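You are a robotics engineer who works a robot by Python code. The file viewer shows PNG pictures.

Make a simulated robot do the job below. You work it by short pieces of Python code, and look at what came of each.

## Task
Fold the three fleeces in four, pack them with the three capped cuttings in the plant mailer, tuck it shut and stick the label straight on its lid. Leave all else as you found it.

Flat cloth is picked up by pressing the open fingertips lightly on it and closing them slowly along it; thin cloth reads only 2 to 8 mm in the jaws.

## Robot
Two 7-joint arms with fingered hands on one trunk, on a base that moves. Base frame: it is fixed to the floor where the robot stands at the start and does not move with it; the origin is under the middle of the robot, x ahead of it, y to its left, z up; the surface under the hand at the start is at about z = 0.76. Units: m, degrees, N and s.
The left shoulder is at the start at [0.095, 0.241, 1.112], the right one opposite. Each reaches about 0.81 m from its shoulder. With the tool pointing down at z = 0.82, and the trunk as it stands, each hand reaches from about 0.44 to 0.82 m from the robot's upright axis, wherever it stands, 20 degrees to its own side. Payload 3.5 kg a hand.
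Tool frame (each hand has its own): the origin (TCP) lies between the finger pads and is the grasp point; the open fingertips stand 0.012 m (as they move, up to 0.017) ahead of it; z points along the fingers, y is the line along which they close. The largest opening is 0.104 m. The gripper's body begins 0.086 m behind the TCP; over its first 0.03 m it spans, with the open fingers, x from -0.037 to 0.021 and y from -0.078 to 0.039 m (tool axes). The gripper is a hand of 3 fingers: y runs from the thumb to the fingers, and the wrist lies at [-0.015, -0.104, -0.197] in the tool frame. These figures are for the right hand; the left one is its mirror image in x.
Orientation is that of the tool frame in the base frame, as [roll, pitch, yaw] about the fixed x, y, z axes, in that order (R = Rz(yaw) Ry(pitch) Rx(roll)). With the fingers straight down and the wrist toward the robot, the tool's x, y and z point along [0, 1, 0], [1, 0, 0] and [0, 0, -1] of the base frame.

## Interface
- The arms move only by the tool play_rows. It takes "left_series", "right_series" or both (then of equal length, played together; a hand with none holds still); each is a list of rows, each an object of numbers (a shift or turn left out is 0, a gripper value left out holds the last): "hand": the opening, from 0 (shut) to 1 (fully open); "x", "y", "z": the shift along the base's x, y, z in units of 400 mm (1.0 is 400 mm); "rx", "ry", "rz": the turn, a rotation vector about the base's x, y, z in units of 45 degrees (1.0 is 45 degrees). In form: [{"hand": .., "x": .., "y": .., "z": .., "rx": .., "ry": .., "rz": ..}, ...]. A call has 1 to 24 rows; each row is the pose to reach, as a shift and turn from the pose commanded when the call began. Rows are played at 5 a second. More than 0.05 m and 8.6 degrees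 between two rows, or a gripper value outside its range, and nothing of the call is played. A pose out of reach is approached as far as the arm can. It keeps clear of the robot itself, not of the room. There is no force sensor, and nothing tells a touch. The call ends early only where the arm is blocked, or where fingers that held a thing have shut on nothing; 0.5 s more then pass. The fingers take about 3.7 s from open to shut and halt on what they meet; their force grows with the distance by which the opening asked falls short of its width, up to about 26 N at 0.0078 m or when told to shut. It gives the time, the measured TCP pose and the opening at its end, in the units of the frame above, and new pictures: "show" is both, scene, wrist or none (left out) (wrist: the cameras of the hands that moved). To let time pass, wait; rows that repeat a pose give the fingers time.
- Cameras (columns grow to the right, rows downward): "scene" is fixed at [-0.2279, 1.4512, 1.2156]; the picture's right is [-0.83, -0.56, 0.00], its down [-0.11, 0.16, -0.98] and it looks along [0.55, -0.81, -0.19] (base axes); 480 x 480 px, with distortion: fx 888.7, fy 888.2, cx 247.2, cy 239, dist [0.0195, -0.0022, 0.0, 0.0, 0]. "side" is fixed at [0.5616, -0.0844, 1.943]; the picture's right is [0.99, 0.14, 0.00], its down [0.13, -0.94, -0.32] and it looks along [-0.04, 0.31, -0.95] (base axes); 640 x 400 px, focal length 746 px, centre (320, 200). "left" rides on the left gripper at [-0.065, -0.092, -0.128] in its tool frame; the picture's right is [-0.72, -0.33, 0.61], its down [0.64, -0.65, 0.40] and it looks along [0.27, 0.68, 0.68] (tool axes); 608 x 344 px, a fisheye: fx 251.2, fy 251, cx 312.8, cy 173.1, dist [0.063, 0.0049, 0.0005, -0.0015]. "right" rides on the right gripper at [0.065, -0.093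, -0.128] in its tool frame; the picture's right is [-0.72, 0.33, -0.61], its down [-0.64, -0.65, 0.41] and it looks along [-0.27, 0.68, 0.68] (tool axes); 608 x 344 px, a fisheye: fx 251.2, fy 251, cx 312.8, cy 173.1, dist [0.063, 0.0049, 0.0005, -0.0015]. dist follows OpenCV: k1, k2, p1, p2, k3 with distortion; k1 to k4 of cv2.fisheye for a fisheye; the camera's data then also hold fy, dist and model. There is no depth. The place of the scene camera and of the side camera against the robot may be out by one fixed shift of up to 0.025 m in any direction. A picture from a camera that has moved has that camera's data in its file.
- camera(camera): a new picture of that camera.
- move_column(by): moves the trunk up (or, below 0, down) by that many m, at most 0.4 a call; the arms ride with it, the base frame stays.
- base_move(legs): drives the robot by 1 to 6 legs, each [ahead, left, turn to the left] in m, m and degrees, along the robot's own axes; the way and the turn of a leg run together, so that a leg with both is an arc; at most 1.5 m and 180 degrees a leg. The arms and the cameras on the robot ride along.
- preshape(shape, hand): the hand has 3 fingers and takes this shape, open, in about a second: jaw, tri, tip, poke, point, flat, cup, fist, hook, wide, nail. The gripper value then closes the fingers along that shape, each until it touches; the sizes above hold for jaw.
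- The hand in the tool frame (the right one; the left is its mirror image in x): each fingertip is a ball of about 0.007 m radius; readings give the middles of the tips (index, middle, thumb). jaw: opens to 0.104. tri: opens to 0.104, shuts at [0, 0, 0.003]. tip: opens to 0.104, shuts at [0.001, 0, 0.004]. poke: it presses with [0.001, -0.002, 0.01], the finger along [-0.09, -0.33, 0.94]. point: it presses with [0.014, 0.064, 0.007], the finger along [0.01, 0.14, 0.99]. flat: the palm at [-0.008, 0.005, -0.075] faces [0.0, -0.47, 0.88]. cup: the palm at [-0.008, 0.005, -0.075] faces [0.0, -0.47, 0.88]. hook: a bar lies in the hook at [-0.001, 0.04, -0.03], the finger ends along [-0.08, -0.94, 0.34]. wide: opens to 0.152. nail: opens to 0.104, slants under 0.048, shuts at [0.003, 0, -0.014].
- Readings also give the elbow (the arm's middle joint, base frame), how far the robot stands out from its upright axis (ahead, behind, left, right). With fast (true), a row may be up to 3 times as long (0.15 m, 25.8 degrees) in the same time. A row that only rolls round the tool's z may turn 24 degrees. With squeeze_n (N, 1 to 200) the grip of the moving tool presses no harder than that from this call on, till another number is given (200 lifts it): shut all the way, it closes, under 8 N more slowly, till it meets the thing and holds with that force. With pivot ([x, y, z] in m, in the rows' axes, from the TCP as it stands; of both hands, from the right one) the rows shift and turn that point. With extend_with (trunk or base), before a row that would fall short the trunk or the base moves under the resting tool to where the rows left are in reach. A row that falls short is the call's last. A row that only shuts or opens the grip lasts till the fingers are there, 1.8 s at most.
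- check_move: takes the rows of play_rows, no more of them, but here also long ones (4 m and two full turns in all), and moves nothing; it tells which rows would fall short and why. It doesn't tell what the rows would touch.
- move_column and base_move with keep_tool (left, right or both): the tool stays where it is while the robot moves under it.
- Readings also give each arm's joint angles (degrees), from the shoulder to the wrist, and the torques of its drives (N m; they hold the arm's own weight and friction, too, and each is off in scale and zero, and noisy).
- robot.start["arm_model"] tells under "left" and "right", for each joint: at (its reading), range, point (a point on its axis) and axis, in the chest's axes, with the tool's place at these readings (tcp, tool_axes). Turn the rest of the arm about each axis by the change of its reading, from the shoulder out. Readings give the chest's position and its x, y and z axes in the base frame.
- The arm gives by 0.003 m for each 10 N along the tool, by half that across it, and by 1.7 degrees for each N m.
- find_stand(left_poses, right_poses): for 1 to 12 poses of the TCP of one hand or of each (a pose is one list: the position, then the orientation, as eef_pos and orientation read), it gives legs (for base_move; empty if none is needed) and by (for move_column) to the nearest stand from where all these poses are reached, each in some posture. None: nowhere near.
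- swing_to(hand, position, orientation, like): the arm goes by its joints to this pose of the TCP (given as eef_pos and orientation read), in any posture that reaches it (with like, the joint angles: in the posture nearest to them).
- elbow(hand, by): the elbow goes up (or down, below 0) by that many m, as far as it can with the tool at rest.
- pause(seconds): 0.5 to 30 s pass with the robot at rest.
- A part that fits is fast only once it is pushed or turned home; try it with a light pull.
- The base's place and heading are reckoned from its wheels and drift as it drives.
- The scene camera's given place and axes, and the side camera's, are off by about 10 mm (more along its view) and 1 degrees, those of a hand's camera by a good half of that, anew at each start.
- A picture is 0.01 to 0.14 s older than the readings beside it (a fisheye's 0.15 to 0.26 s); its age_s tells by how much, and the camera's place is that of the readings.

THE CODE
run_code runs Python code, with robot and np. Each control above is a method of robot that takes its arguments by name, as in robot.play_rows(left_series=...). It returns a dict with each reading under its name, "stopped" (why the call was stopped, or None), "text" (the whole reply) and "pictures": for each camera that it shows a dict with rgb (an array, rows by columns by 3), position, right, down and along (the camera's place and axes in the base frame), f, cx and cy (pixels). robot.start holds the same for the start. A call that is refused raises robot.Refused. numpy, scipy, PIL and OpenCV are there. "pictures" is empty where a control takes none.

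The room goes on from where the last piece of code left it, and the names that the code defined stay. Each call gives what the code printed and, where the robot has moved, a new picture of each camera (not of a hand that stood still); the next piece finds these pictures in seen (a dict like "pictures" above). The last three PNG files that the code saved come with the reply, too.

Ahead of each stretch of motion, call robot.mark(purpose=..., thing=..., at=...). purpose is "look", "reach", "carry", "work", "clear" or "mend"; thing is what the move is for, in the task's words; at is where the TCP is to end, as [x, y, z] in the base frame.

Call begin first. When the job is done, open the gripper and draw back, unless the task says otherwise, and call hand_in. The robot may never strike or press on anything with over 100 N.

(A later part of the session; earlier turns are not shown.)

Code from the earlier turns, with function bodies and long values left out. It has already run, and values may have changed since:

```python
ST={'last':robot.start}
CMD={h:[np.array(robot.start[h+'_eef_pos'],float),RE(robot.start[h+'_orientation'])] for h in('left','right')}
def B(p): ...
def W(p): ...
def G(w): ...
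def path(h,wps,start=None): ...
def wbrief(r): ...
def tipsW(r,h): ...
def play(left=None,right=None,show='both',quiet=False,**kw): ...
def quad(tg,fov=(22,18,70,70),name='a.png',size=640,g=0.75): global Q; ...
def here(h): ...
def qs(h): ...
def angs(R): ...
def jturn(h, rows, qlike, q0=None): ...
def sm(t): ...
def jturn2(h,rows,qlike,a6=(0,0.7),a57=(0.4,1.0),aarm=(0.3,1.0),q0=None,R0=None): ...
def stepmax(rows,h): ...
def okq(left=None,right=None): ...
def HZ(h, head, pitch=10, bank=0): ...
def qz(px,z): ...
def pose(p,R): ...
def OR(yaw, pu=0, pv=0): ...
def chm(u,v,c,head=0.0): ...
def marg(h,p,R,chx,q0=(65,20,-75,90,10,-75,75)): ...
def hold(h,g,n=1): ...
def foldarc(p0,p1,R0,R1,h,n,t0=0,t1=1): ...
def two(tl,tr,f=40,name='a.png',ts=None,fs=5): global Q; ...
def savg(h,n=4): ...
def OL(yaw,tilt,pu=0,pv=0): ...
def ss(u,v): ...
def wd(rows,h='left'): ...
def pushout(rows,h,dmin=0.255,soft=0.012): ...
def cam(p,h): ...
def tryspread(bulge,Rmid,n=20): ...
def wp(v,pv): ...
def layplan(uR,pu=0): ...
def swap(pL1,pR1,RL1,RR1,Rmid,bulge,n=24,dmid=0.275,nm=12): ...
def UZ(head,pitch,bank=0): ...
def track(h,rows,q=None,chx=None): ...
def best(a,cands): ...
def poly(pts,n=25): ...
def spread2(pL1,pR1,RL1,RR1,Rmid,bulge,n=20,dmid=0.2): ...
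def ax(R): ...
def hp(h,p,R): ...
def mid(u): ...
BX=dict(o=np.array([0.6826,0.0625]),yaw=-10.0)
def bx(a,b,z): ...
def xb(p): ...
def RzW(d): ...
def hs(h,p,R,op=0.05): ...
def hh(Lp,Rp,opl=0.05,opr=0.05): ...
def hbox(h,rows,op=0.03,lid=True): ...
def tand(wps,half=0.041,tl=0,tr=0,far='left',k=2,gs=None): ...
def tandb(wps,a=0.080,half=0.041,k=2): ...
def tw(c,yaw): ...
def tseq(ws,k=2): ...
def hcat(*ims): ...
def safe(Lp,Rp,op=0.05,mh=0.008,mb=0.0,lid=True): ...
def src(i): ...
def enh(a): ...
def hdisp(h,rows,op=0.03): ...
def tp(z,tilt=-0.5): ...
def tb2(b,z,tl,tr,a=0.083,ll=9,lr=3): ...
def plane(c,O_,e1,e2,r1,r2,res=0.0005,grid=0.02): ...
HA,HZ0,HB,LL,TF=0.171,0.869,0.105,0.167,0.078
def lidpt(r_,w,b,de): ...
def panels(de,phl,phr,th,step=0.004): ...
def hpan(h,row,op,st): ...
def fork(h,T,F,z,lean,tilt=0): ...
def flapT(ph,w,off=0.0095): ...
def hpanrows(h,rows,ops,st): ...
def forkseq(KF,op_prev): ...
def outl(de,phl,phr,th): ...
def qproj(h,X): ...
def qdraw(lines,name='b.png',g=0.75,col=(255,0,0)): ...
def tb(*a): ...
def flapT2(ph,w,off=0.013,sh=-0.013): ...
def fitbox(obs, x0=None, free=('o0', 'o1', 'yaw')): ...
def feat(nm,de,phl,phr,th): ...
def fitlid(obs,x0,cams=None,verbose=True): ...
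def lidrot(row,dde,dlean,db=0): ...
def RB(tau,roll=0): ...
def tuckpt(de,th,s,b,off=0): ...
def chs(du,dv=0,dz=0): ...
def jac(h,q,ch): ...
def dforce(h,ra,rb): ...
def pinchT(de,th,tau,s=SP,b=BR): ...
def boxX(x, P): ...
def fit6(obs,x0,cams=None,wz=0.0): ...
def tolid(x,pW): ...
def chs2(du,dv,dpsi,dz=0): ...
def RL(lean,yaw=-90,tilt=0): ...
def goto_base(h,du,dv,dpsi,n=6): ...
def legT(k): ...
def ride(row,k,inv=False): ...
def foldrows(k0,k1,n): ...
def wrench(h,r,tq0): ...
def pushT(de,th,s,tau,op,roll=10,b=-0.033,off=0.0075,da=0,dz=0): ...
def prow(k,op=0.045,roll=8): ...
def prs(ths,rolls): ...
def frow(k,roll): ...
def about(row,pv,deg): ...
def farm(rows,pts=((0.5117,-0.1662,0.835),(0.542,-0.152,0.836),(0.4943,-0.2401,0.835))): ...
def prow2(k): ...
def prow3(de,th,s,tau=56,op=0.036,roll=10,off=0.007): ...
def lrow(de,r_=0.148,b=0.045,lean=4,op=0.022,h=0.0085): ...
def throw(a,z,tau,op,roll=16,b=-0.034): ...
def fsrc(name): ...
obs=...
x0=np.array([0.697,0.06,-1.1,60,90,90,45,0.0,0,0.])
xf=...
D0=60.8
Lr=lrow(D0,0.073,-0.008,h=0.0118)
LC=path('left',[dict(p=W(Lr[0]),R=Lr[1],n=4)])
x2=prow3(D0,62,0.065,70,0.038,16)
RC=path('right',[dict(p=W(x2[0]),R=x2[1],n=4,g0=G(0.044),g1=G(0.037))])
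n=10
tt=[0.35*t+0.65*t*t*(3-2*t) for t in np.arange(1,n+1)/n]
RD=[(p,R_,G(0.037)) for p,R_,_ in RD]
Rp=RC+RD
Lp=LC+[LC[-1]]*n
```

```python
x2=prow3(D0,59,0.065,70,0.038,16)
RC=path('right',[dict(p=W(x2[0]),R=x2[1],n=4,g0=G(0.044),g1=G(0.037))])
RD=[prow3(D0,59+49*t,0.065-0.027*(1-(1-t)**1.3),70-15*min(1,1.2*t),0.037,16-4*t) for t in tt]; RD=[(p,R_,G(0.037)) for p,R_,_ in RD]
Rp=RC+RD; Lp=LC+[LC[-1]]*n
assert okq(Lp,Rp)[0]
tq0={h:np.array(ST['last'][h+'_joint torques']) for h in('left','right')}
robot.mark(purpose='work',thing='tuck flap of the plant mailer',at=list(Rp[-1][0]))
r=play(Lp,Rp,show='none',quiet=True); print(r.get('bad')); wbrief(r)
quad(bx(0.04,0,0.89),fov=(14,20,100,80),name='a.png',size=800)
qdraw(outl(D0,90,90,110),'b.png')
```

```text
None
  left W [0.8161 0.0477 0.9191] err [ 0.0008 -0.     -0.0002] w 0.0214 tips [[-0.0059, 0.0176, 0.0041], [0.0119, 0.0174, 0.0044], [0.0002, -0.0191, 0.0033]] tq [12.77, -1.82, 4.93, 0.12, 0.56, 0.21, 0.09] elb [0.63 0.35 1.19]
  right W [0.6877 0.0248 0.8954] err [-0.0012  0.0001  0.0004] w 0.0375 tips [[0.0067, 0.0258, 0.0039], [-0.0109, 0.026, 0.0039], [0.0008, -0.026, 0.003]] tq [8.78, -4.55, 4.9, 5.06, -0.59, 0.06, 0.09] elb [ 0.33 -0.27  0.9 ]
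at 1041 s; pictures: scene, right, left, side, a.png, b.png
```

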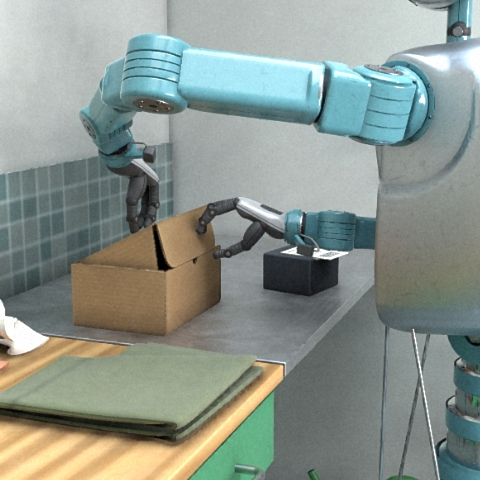

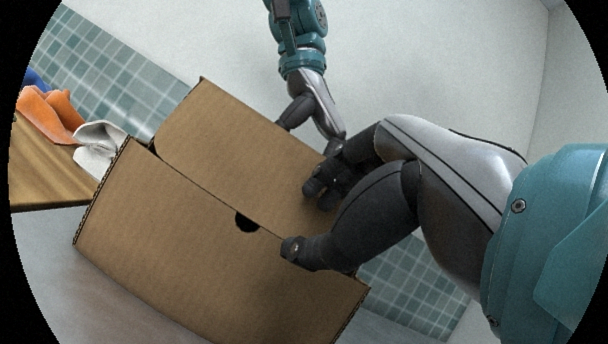

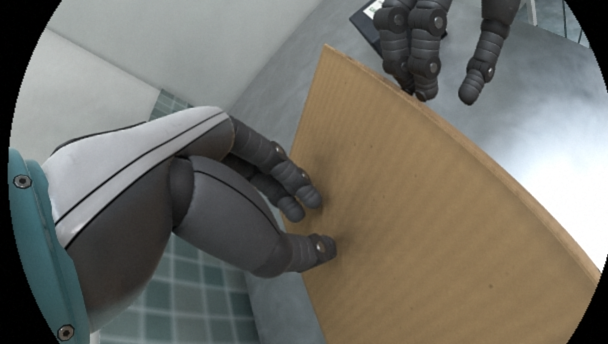

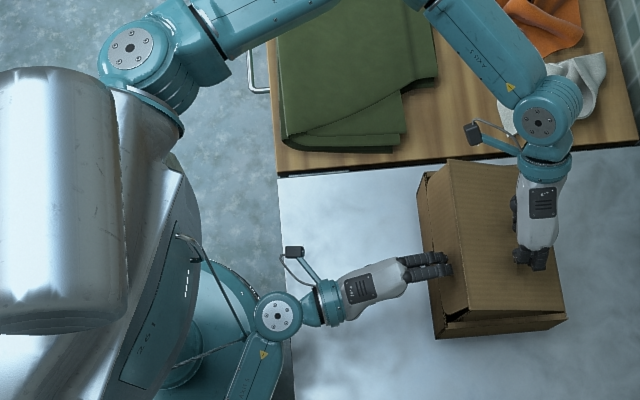

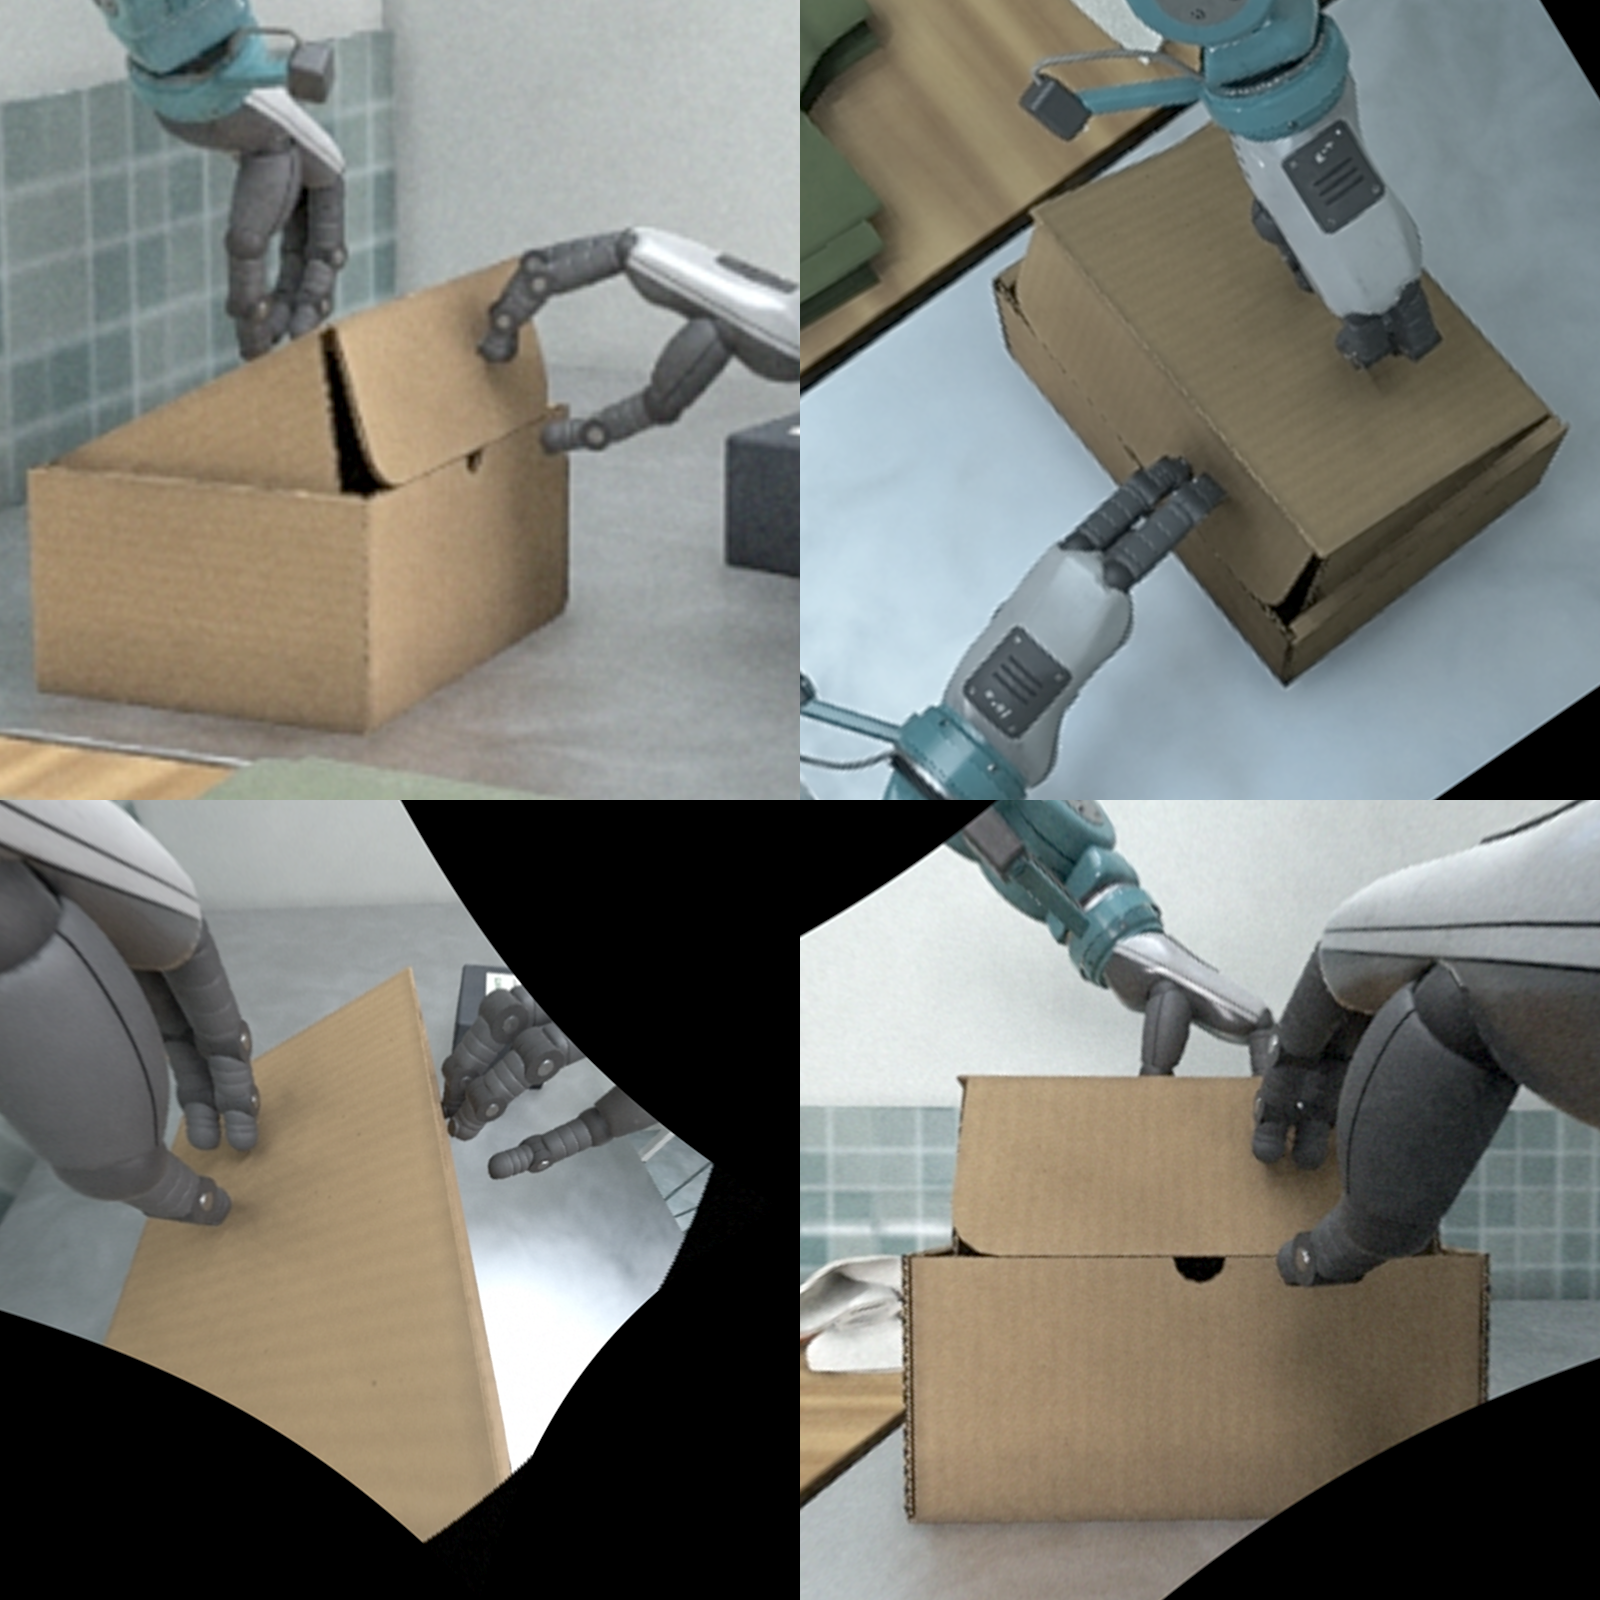

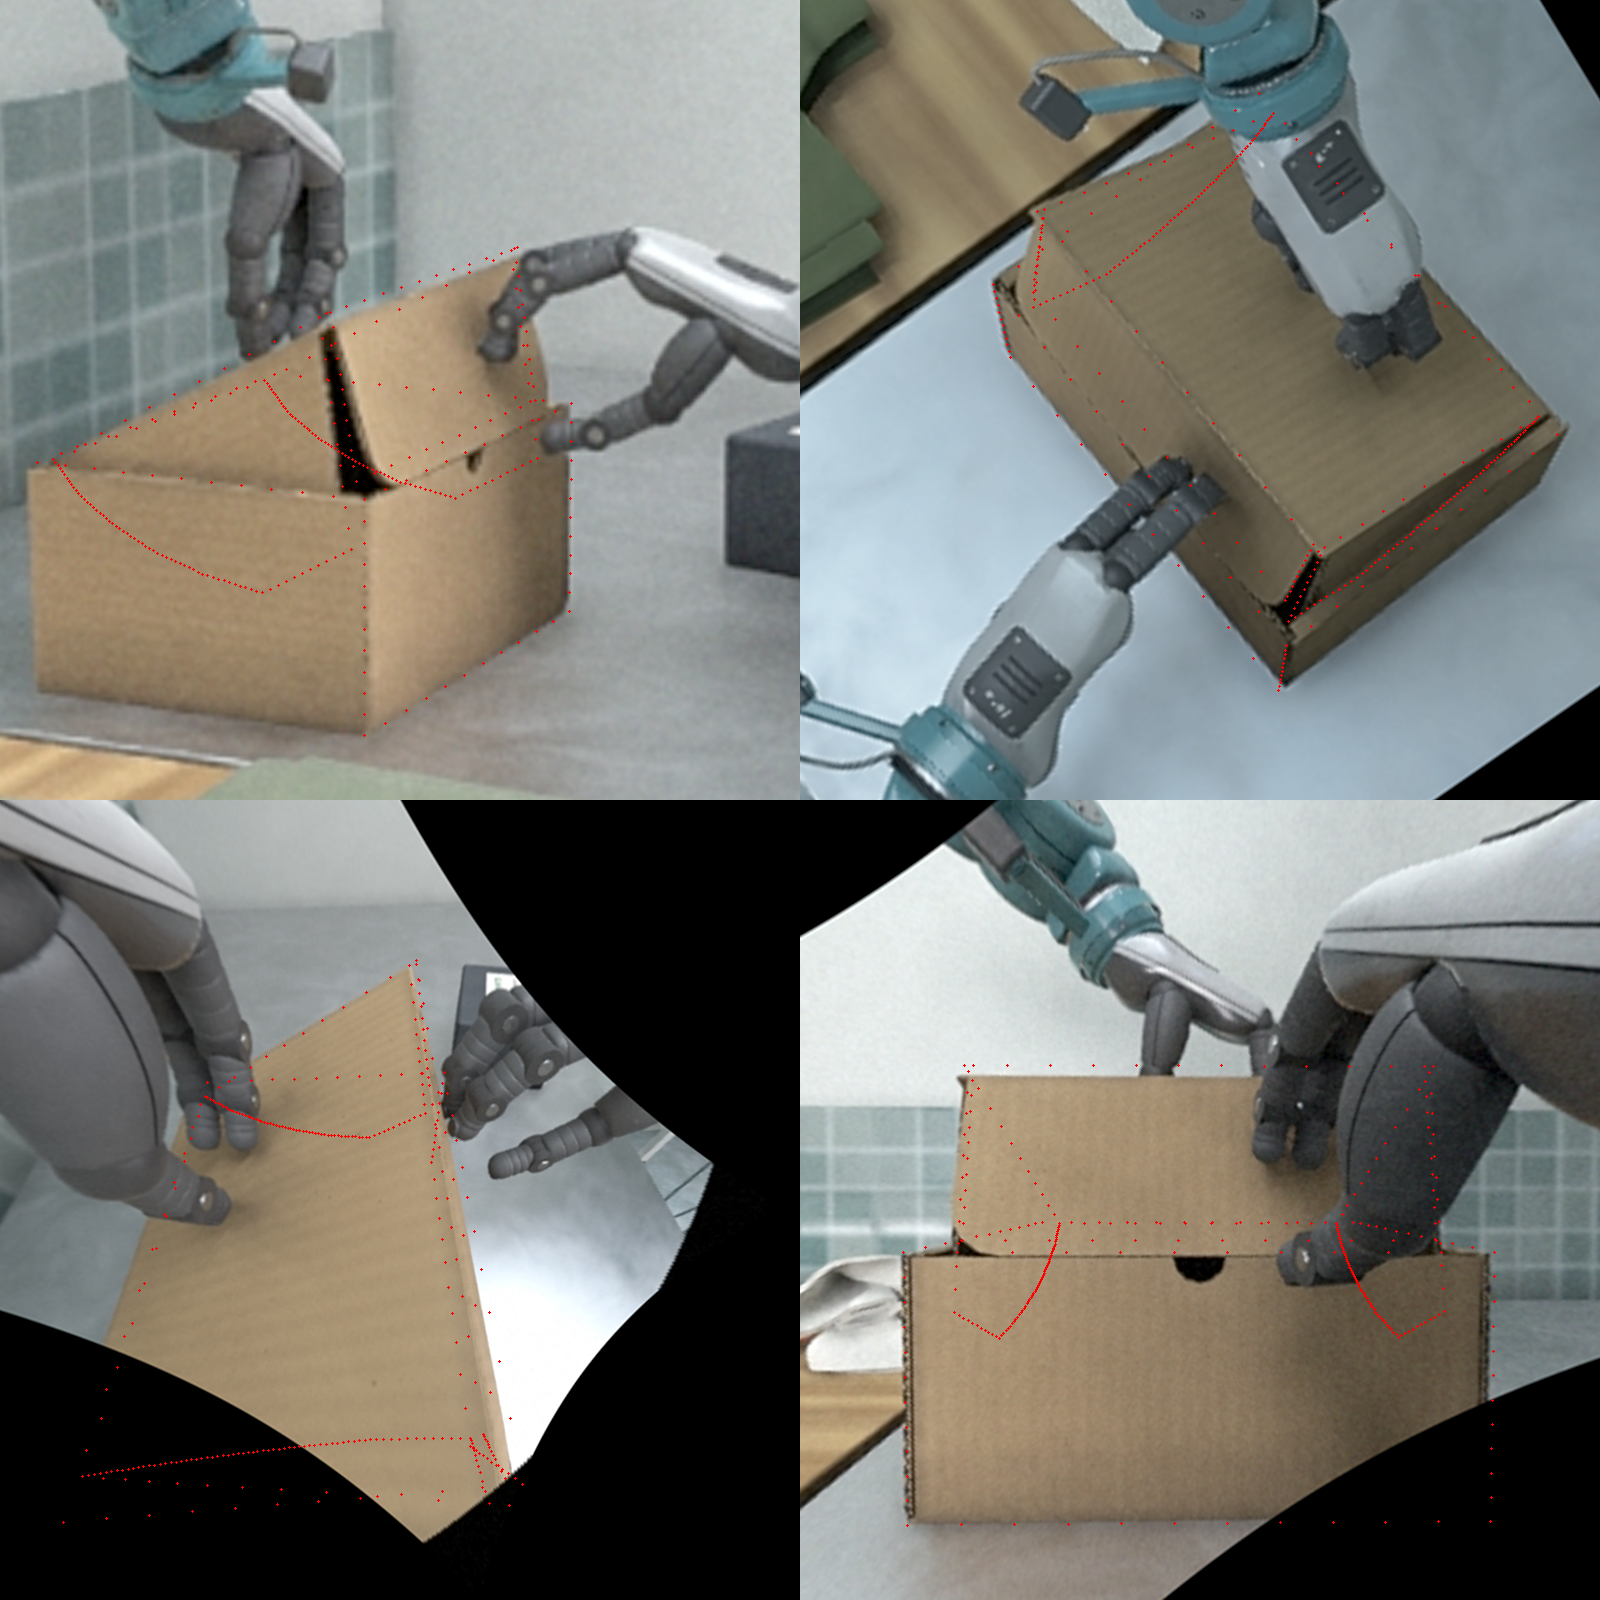

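```python
quad(bx(0.005,0.07,0.875),fov=(4,6,40,26),name='a.png',size=800)
quad(bx(0.005,-0.085,0.875),fov=(4,6,40,26),name='b.png',size=800)
quad(bx(0.005,0.0,0.872),fov=(4,6,40,22),name='c.png',size=800)
print(wrench('right',r,tq0['right']),wrench('left',r,tq0['left']))
```

```text
(array([0.66, 0.52, 0.39]), array([-0.01, -0.13,  0.44,  0.14, -0.1 ,  0.18,  0.09])) (array([-1.09,  0.53,  1.24]), array([0.45, 0.04, 0.07, 0.29, 0.15, 0.17, 0.03]))
at 1041 s; pictures: a.png, b.png, c.png
```

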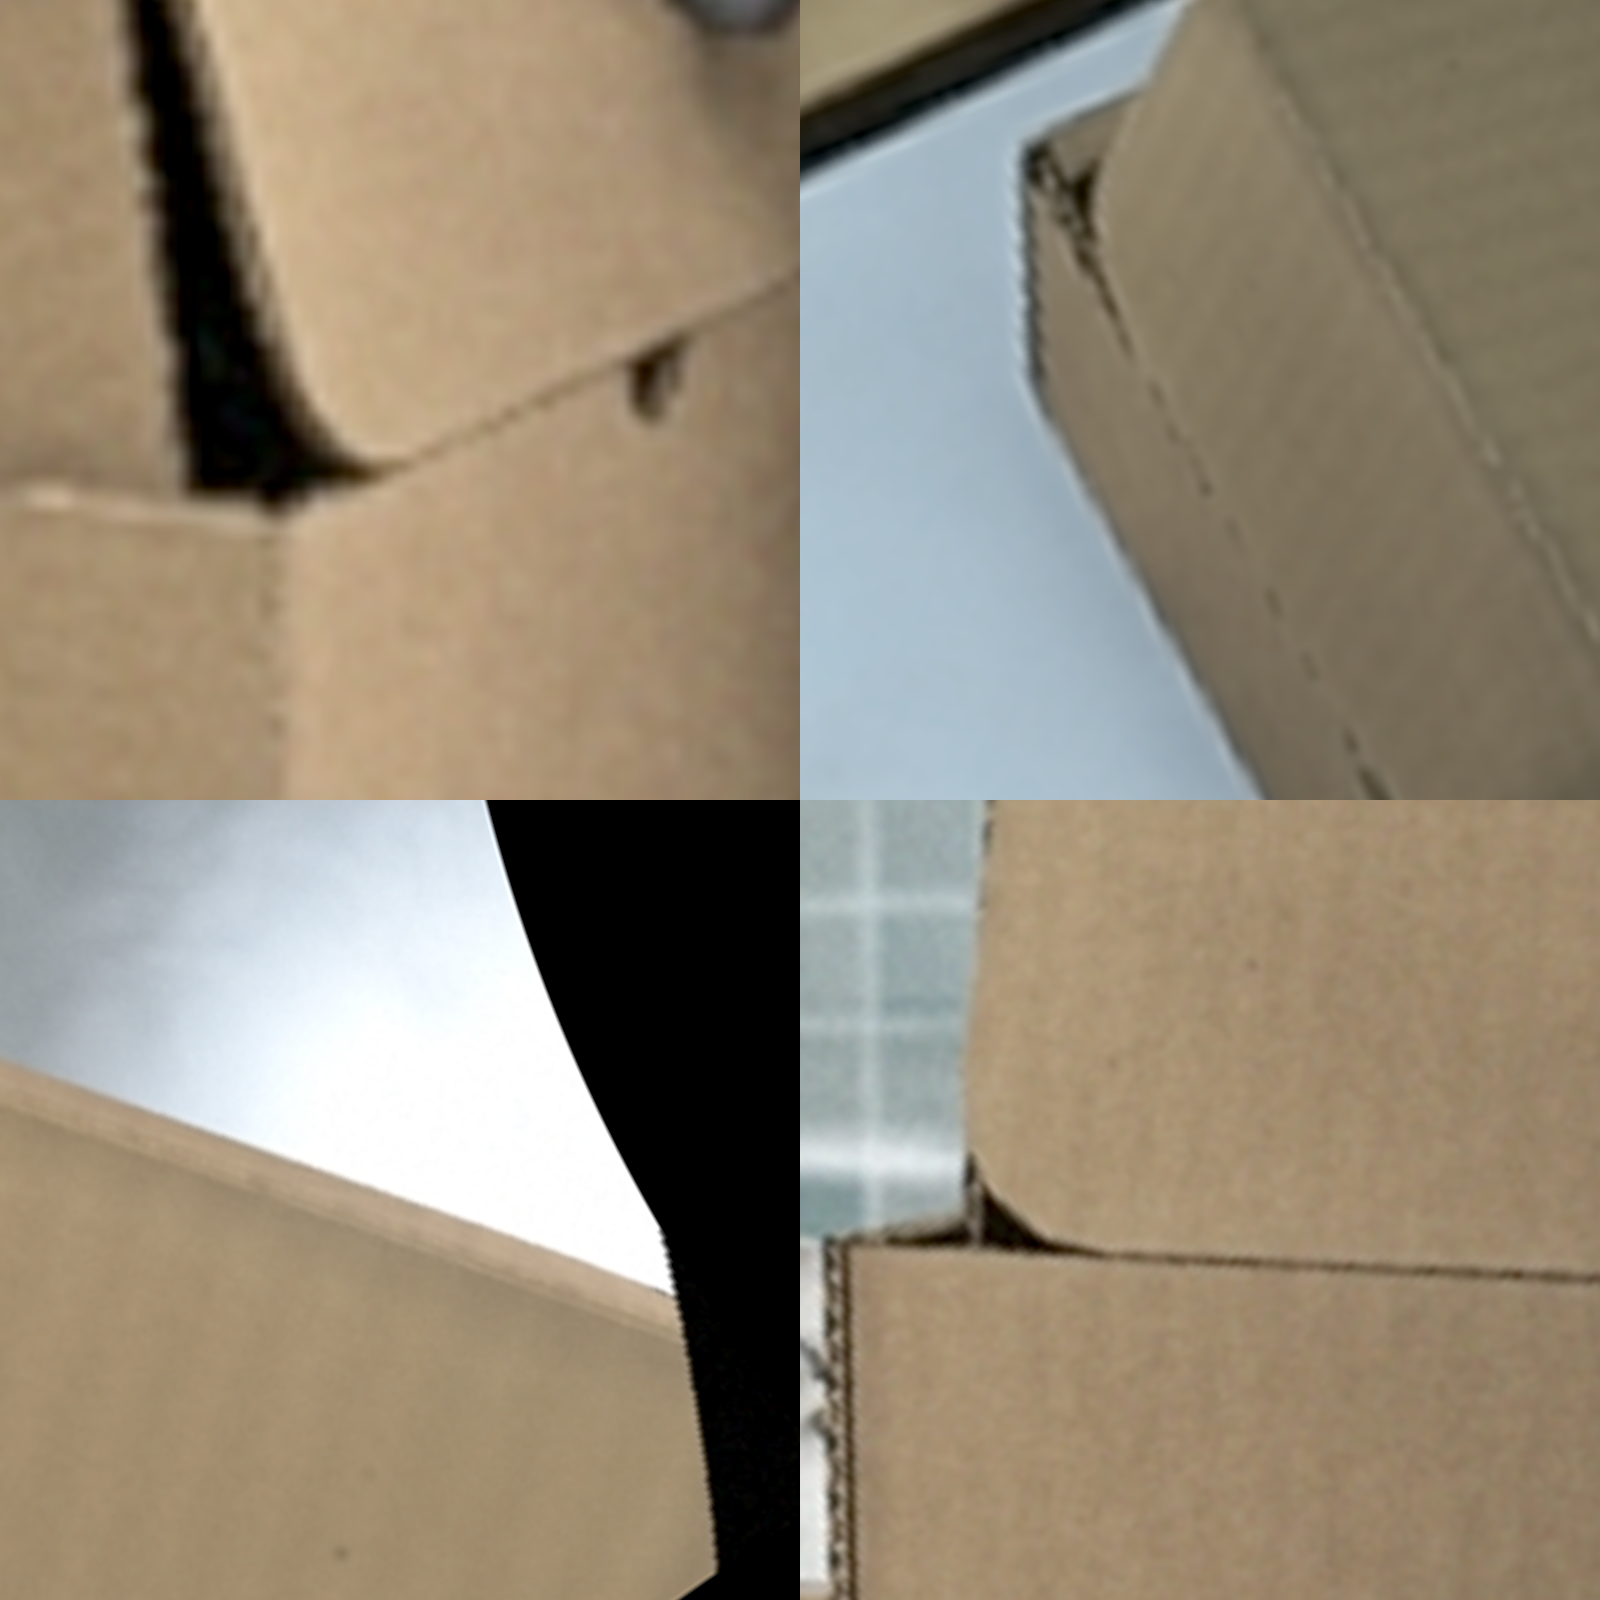

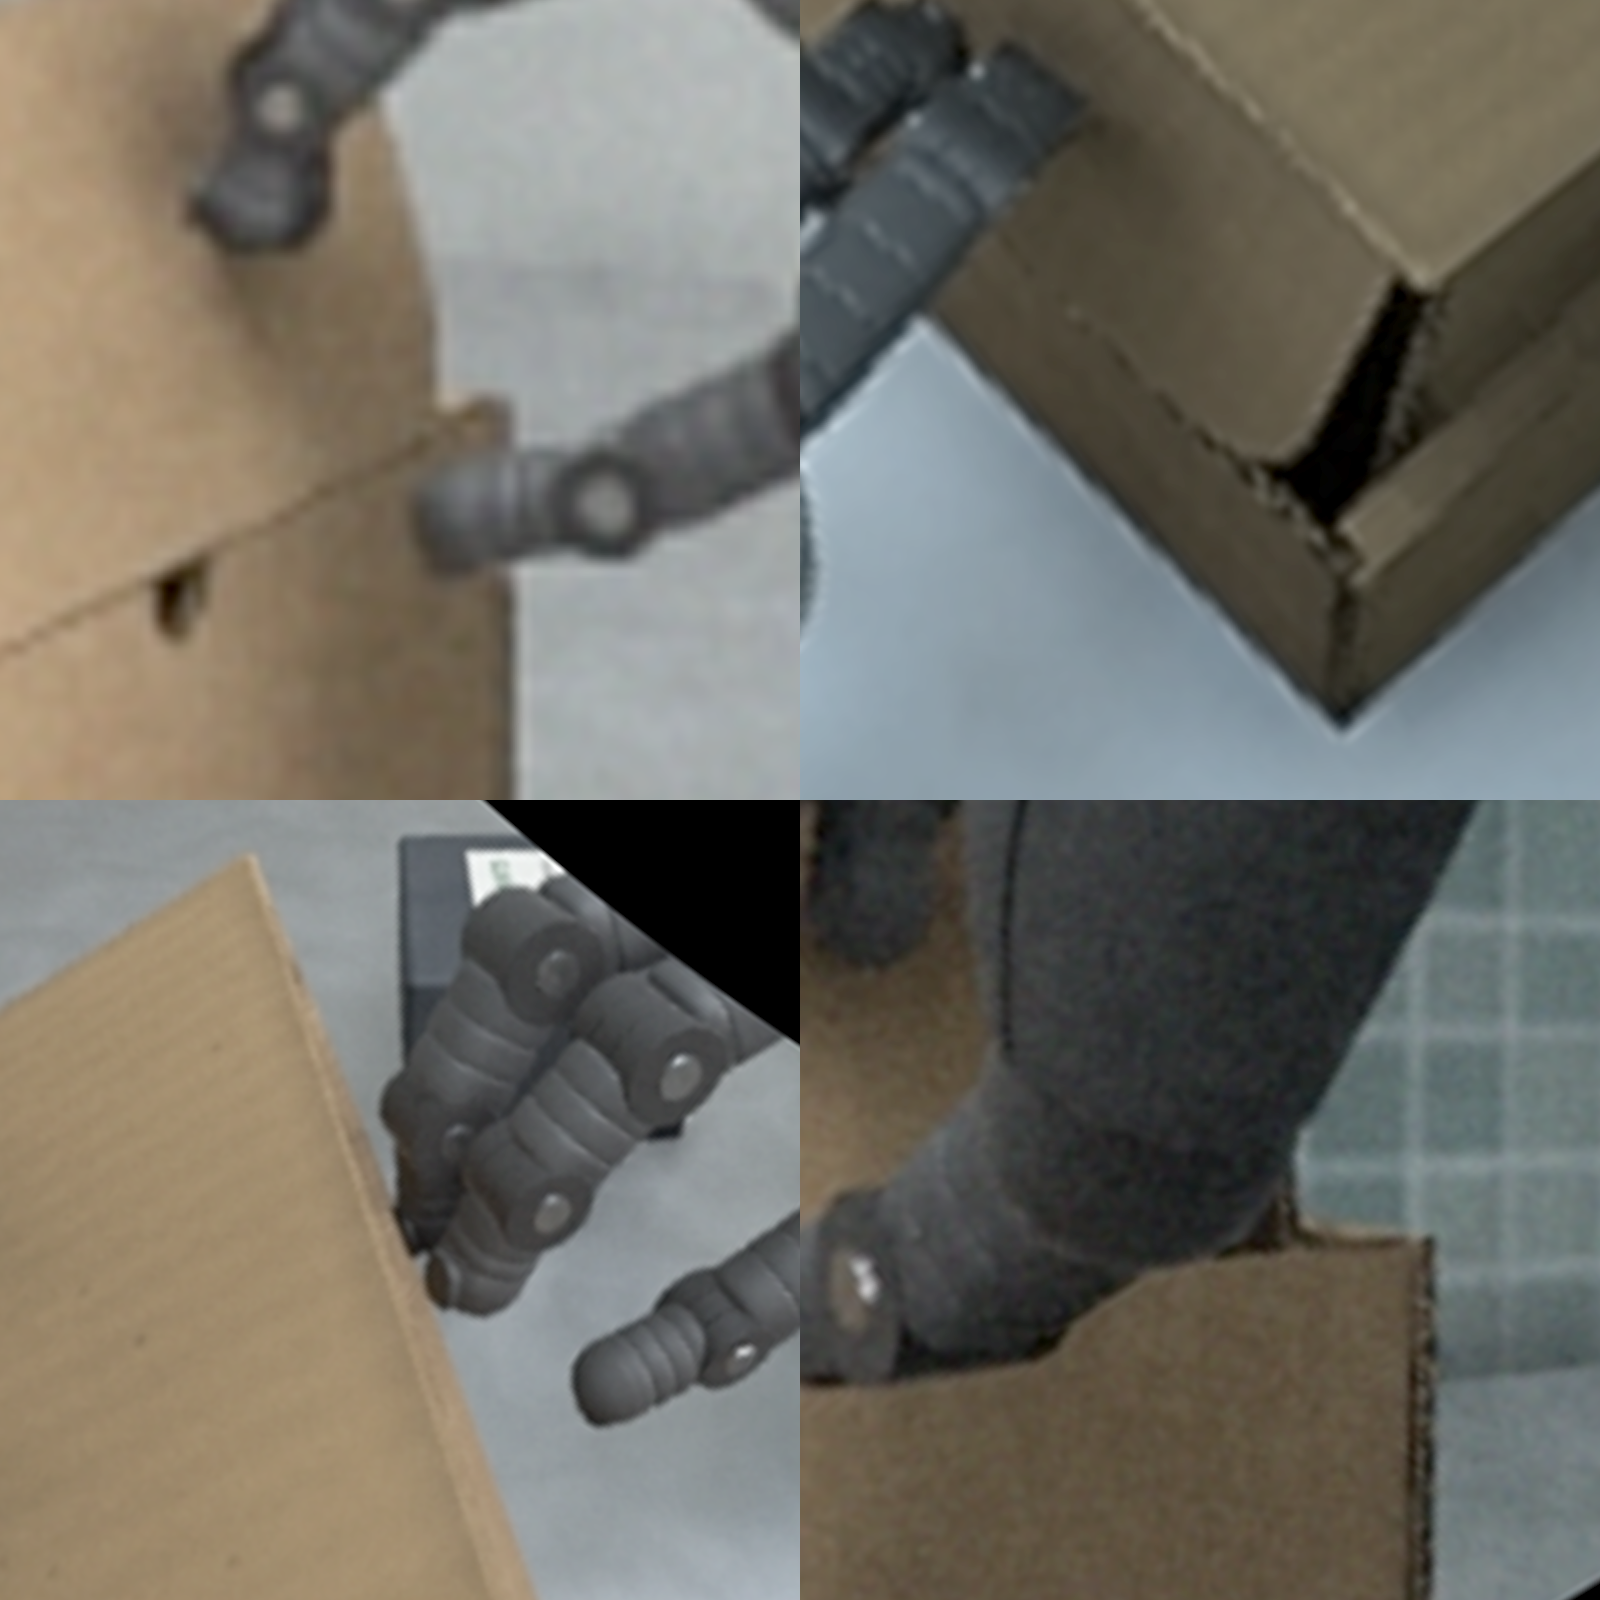

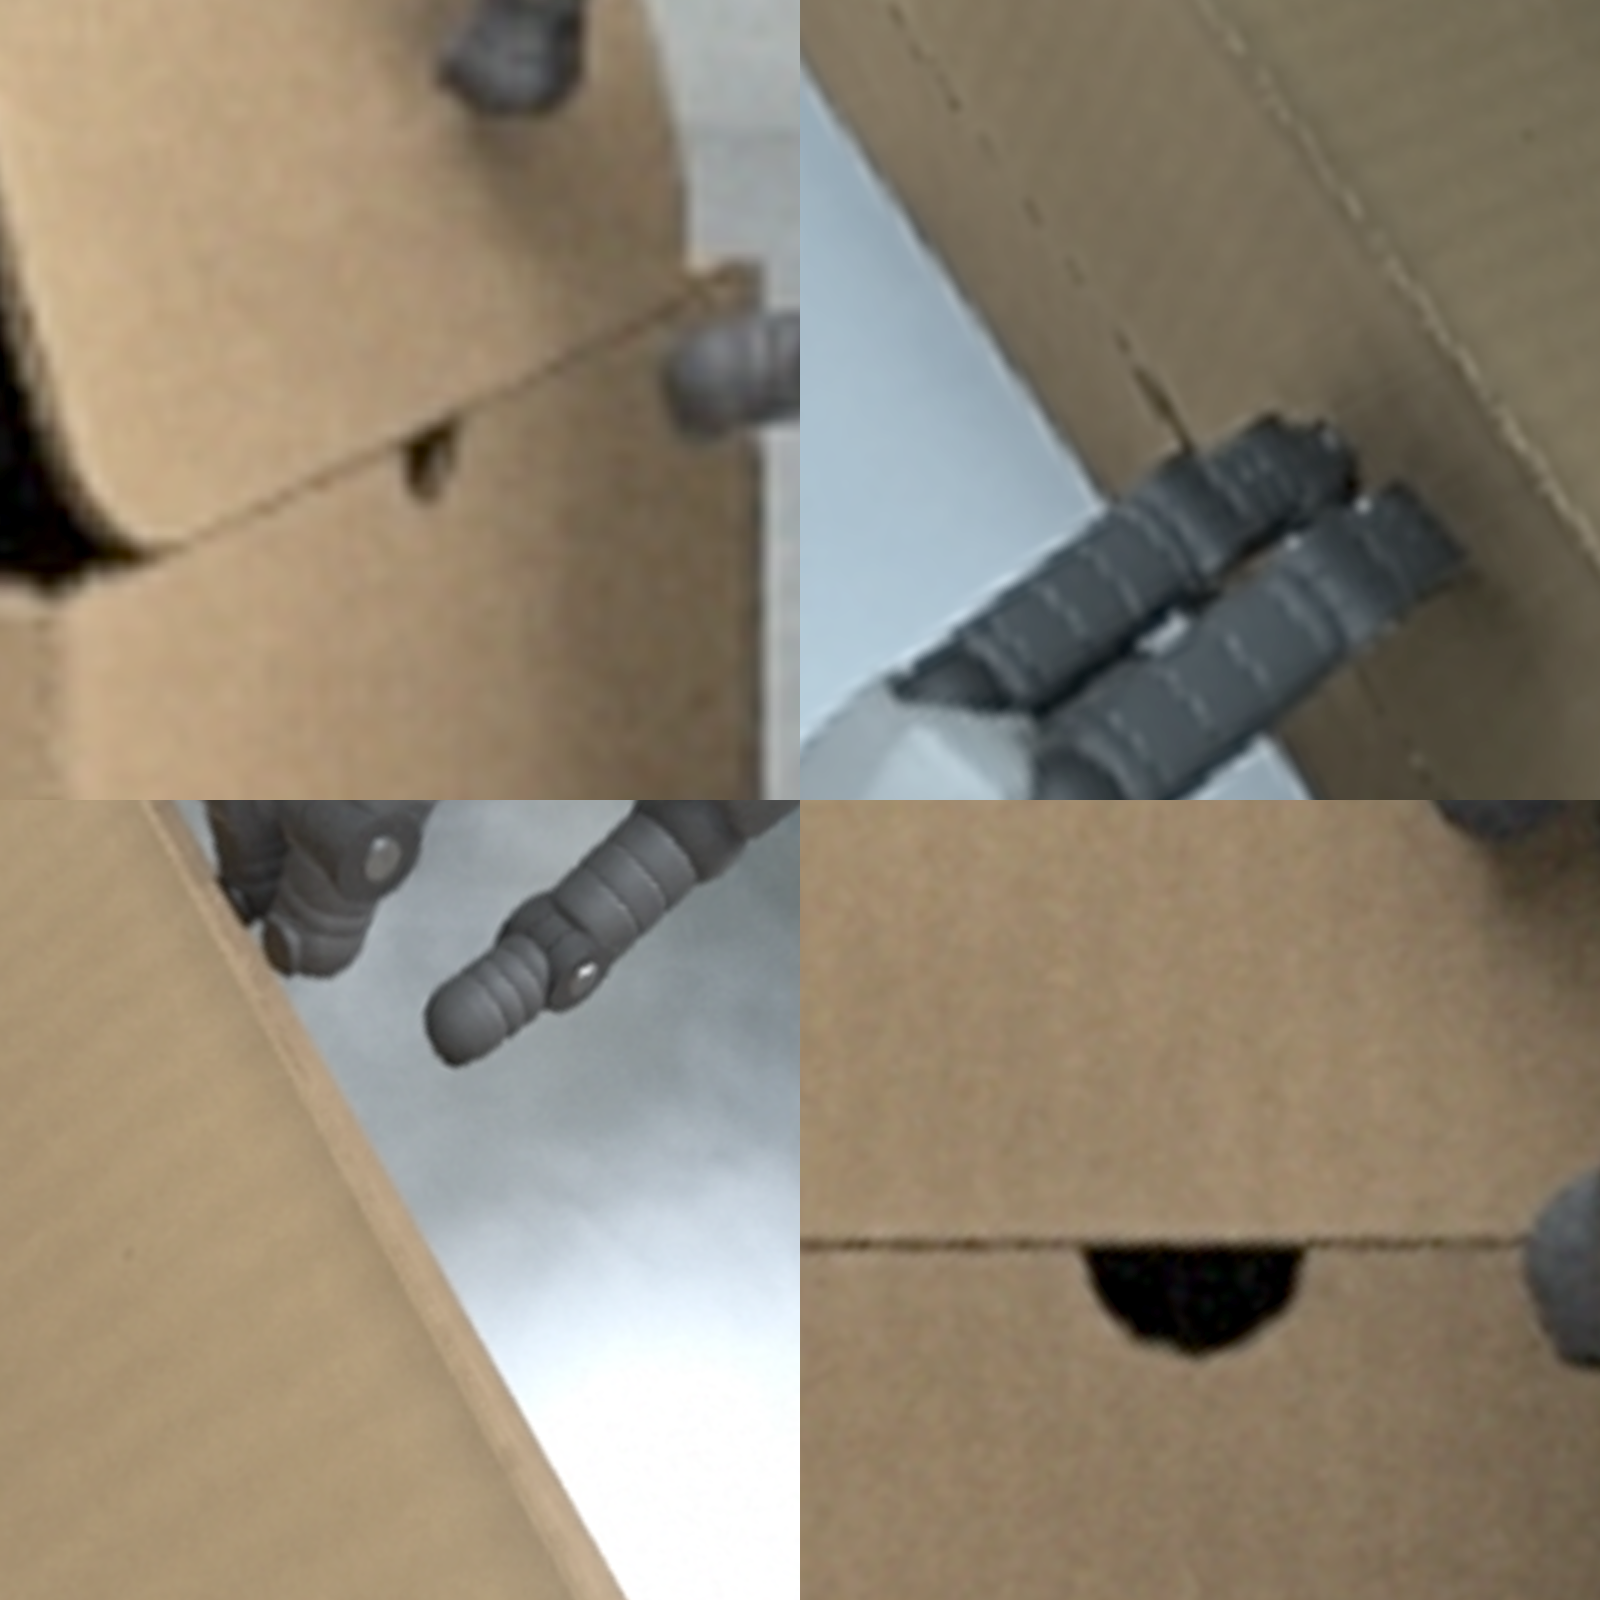

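```python
p0=W(CMD['right'][0]); R0_=CMD['right'][1]
Rp=[(B(p0+np.array([0.0065,0,0.003])*t),R0_,None) for t in (0.4,0.8,1)]
print(hbox('right',Rp,0.038,False))
robot.mark(purpose='work',thing='tuck flap of the plant mailer',at=list(Rp[-1][0]))
r=play(None,Rp,show='none',quiet=True); print(r.get('bad')); wbrief(r)
quad(bx(0.01,0.0,0.885),fov=(7,12,70,60),name='a.png',size=800)
qdraw(outl(62,90,90,110),'b.png')
```

```text
[0.01  0.007 0.006]
None
  left W [0.8163 0.0474 0.9202] err [ 0.0011 -0.0003  0.0009] w 0.0204 tips [[-0.0067, 0.0166, 0.0044], [0.0119, 0.0174, 0.0044], [0.0002, -0.0191, 0.0033]] tq [11.95, -1.93, 4.21, 0.55, 0.53, 0.46, 0.11] elb [0.63 0.35 1.19]
  right W [0.6933 0.0245 0.8979] err [-0.002  -0.0005 -0.0001] w 0.0375 tips [[0.0067, 0.0258, 0.0039], [-0.0109, 0.026, 0.0039], [0.0008, -0.026, 0.003]] tq [9.43, -5.72, 5.08, 4.77, -0.66, 0.09, 0.02] elb [ 0.34 -0.27  0.9 ]
at 1042 s; pictures: scene, right, side, a.png, b.png
```

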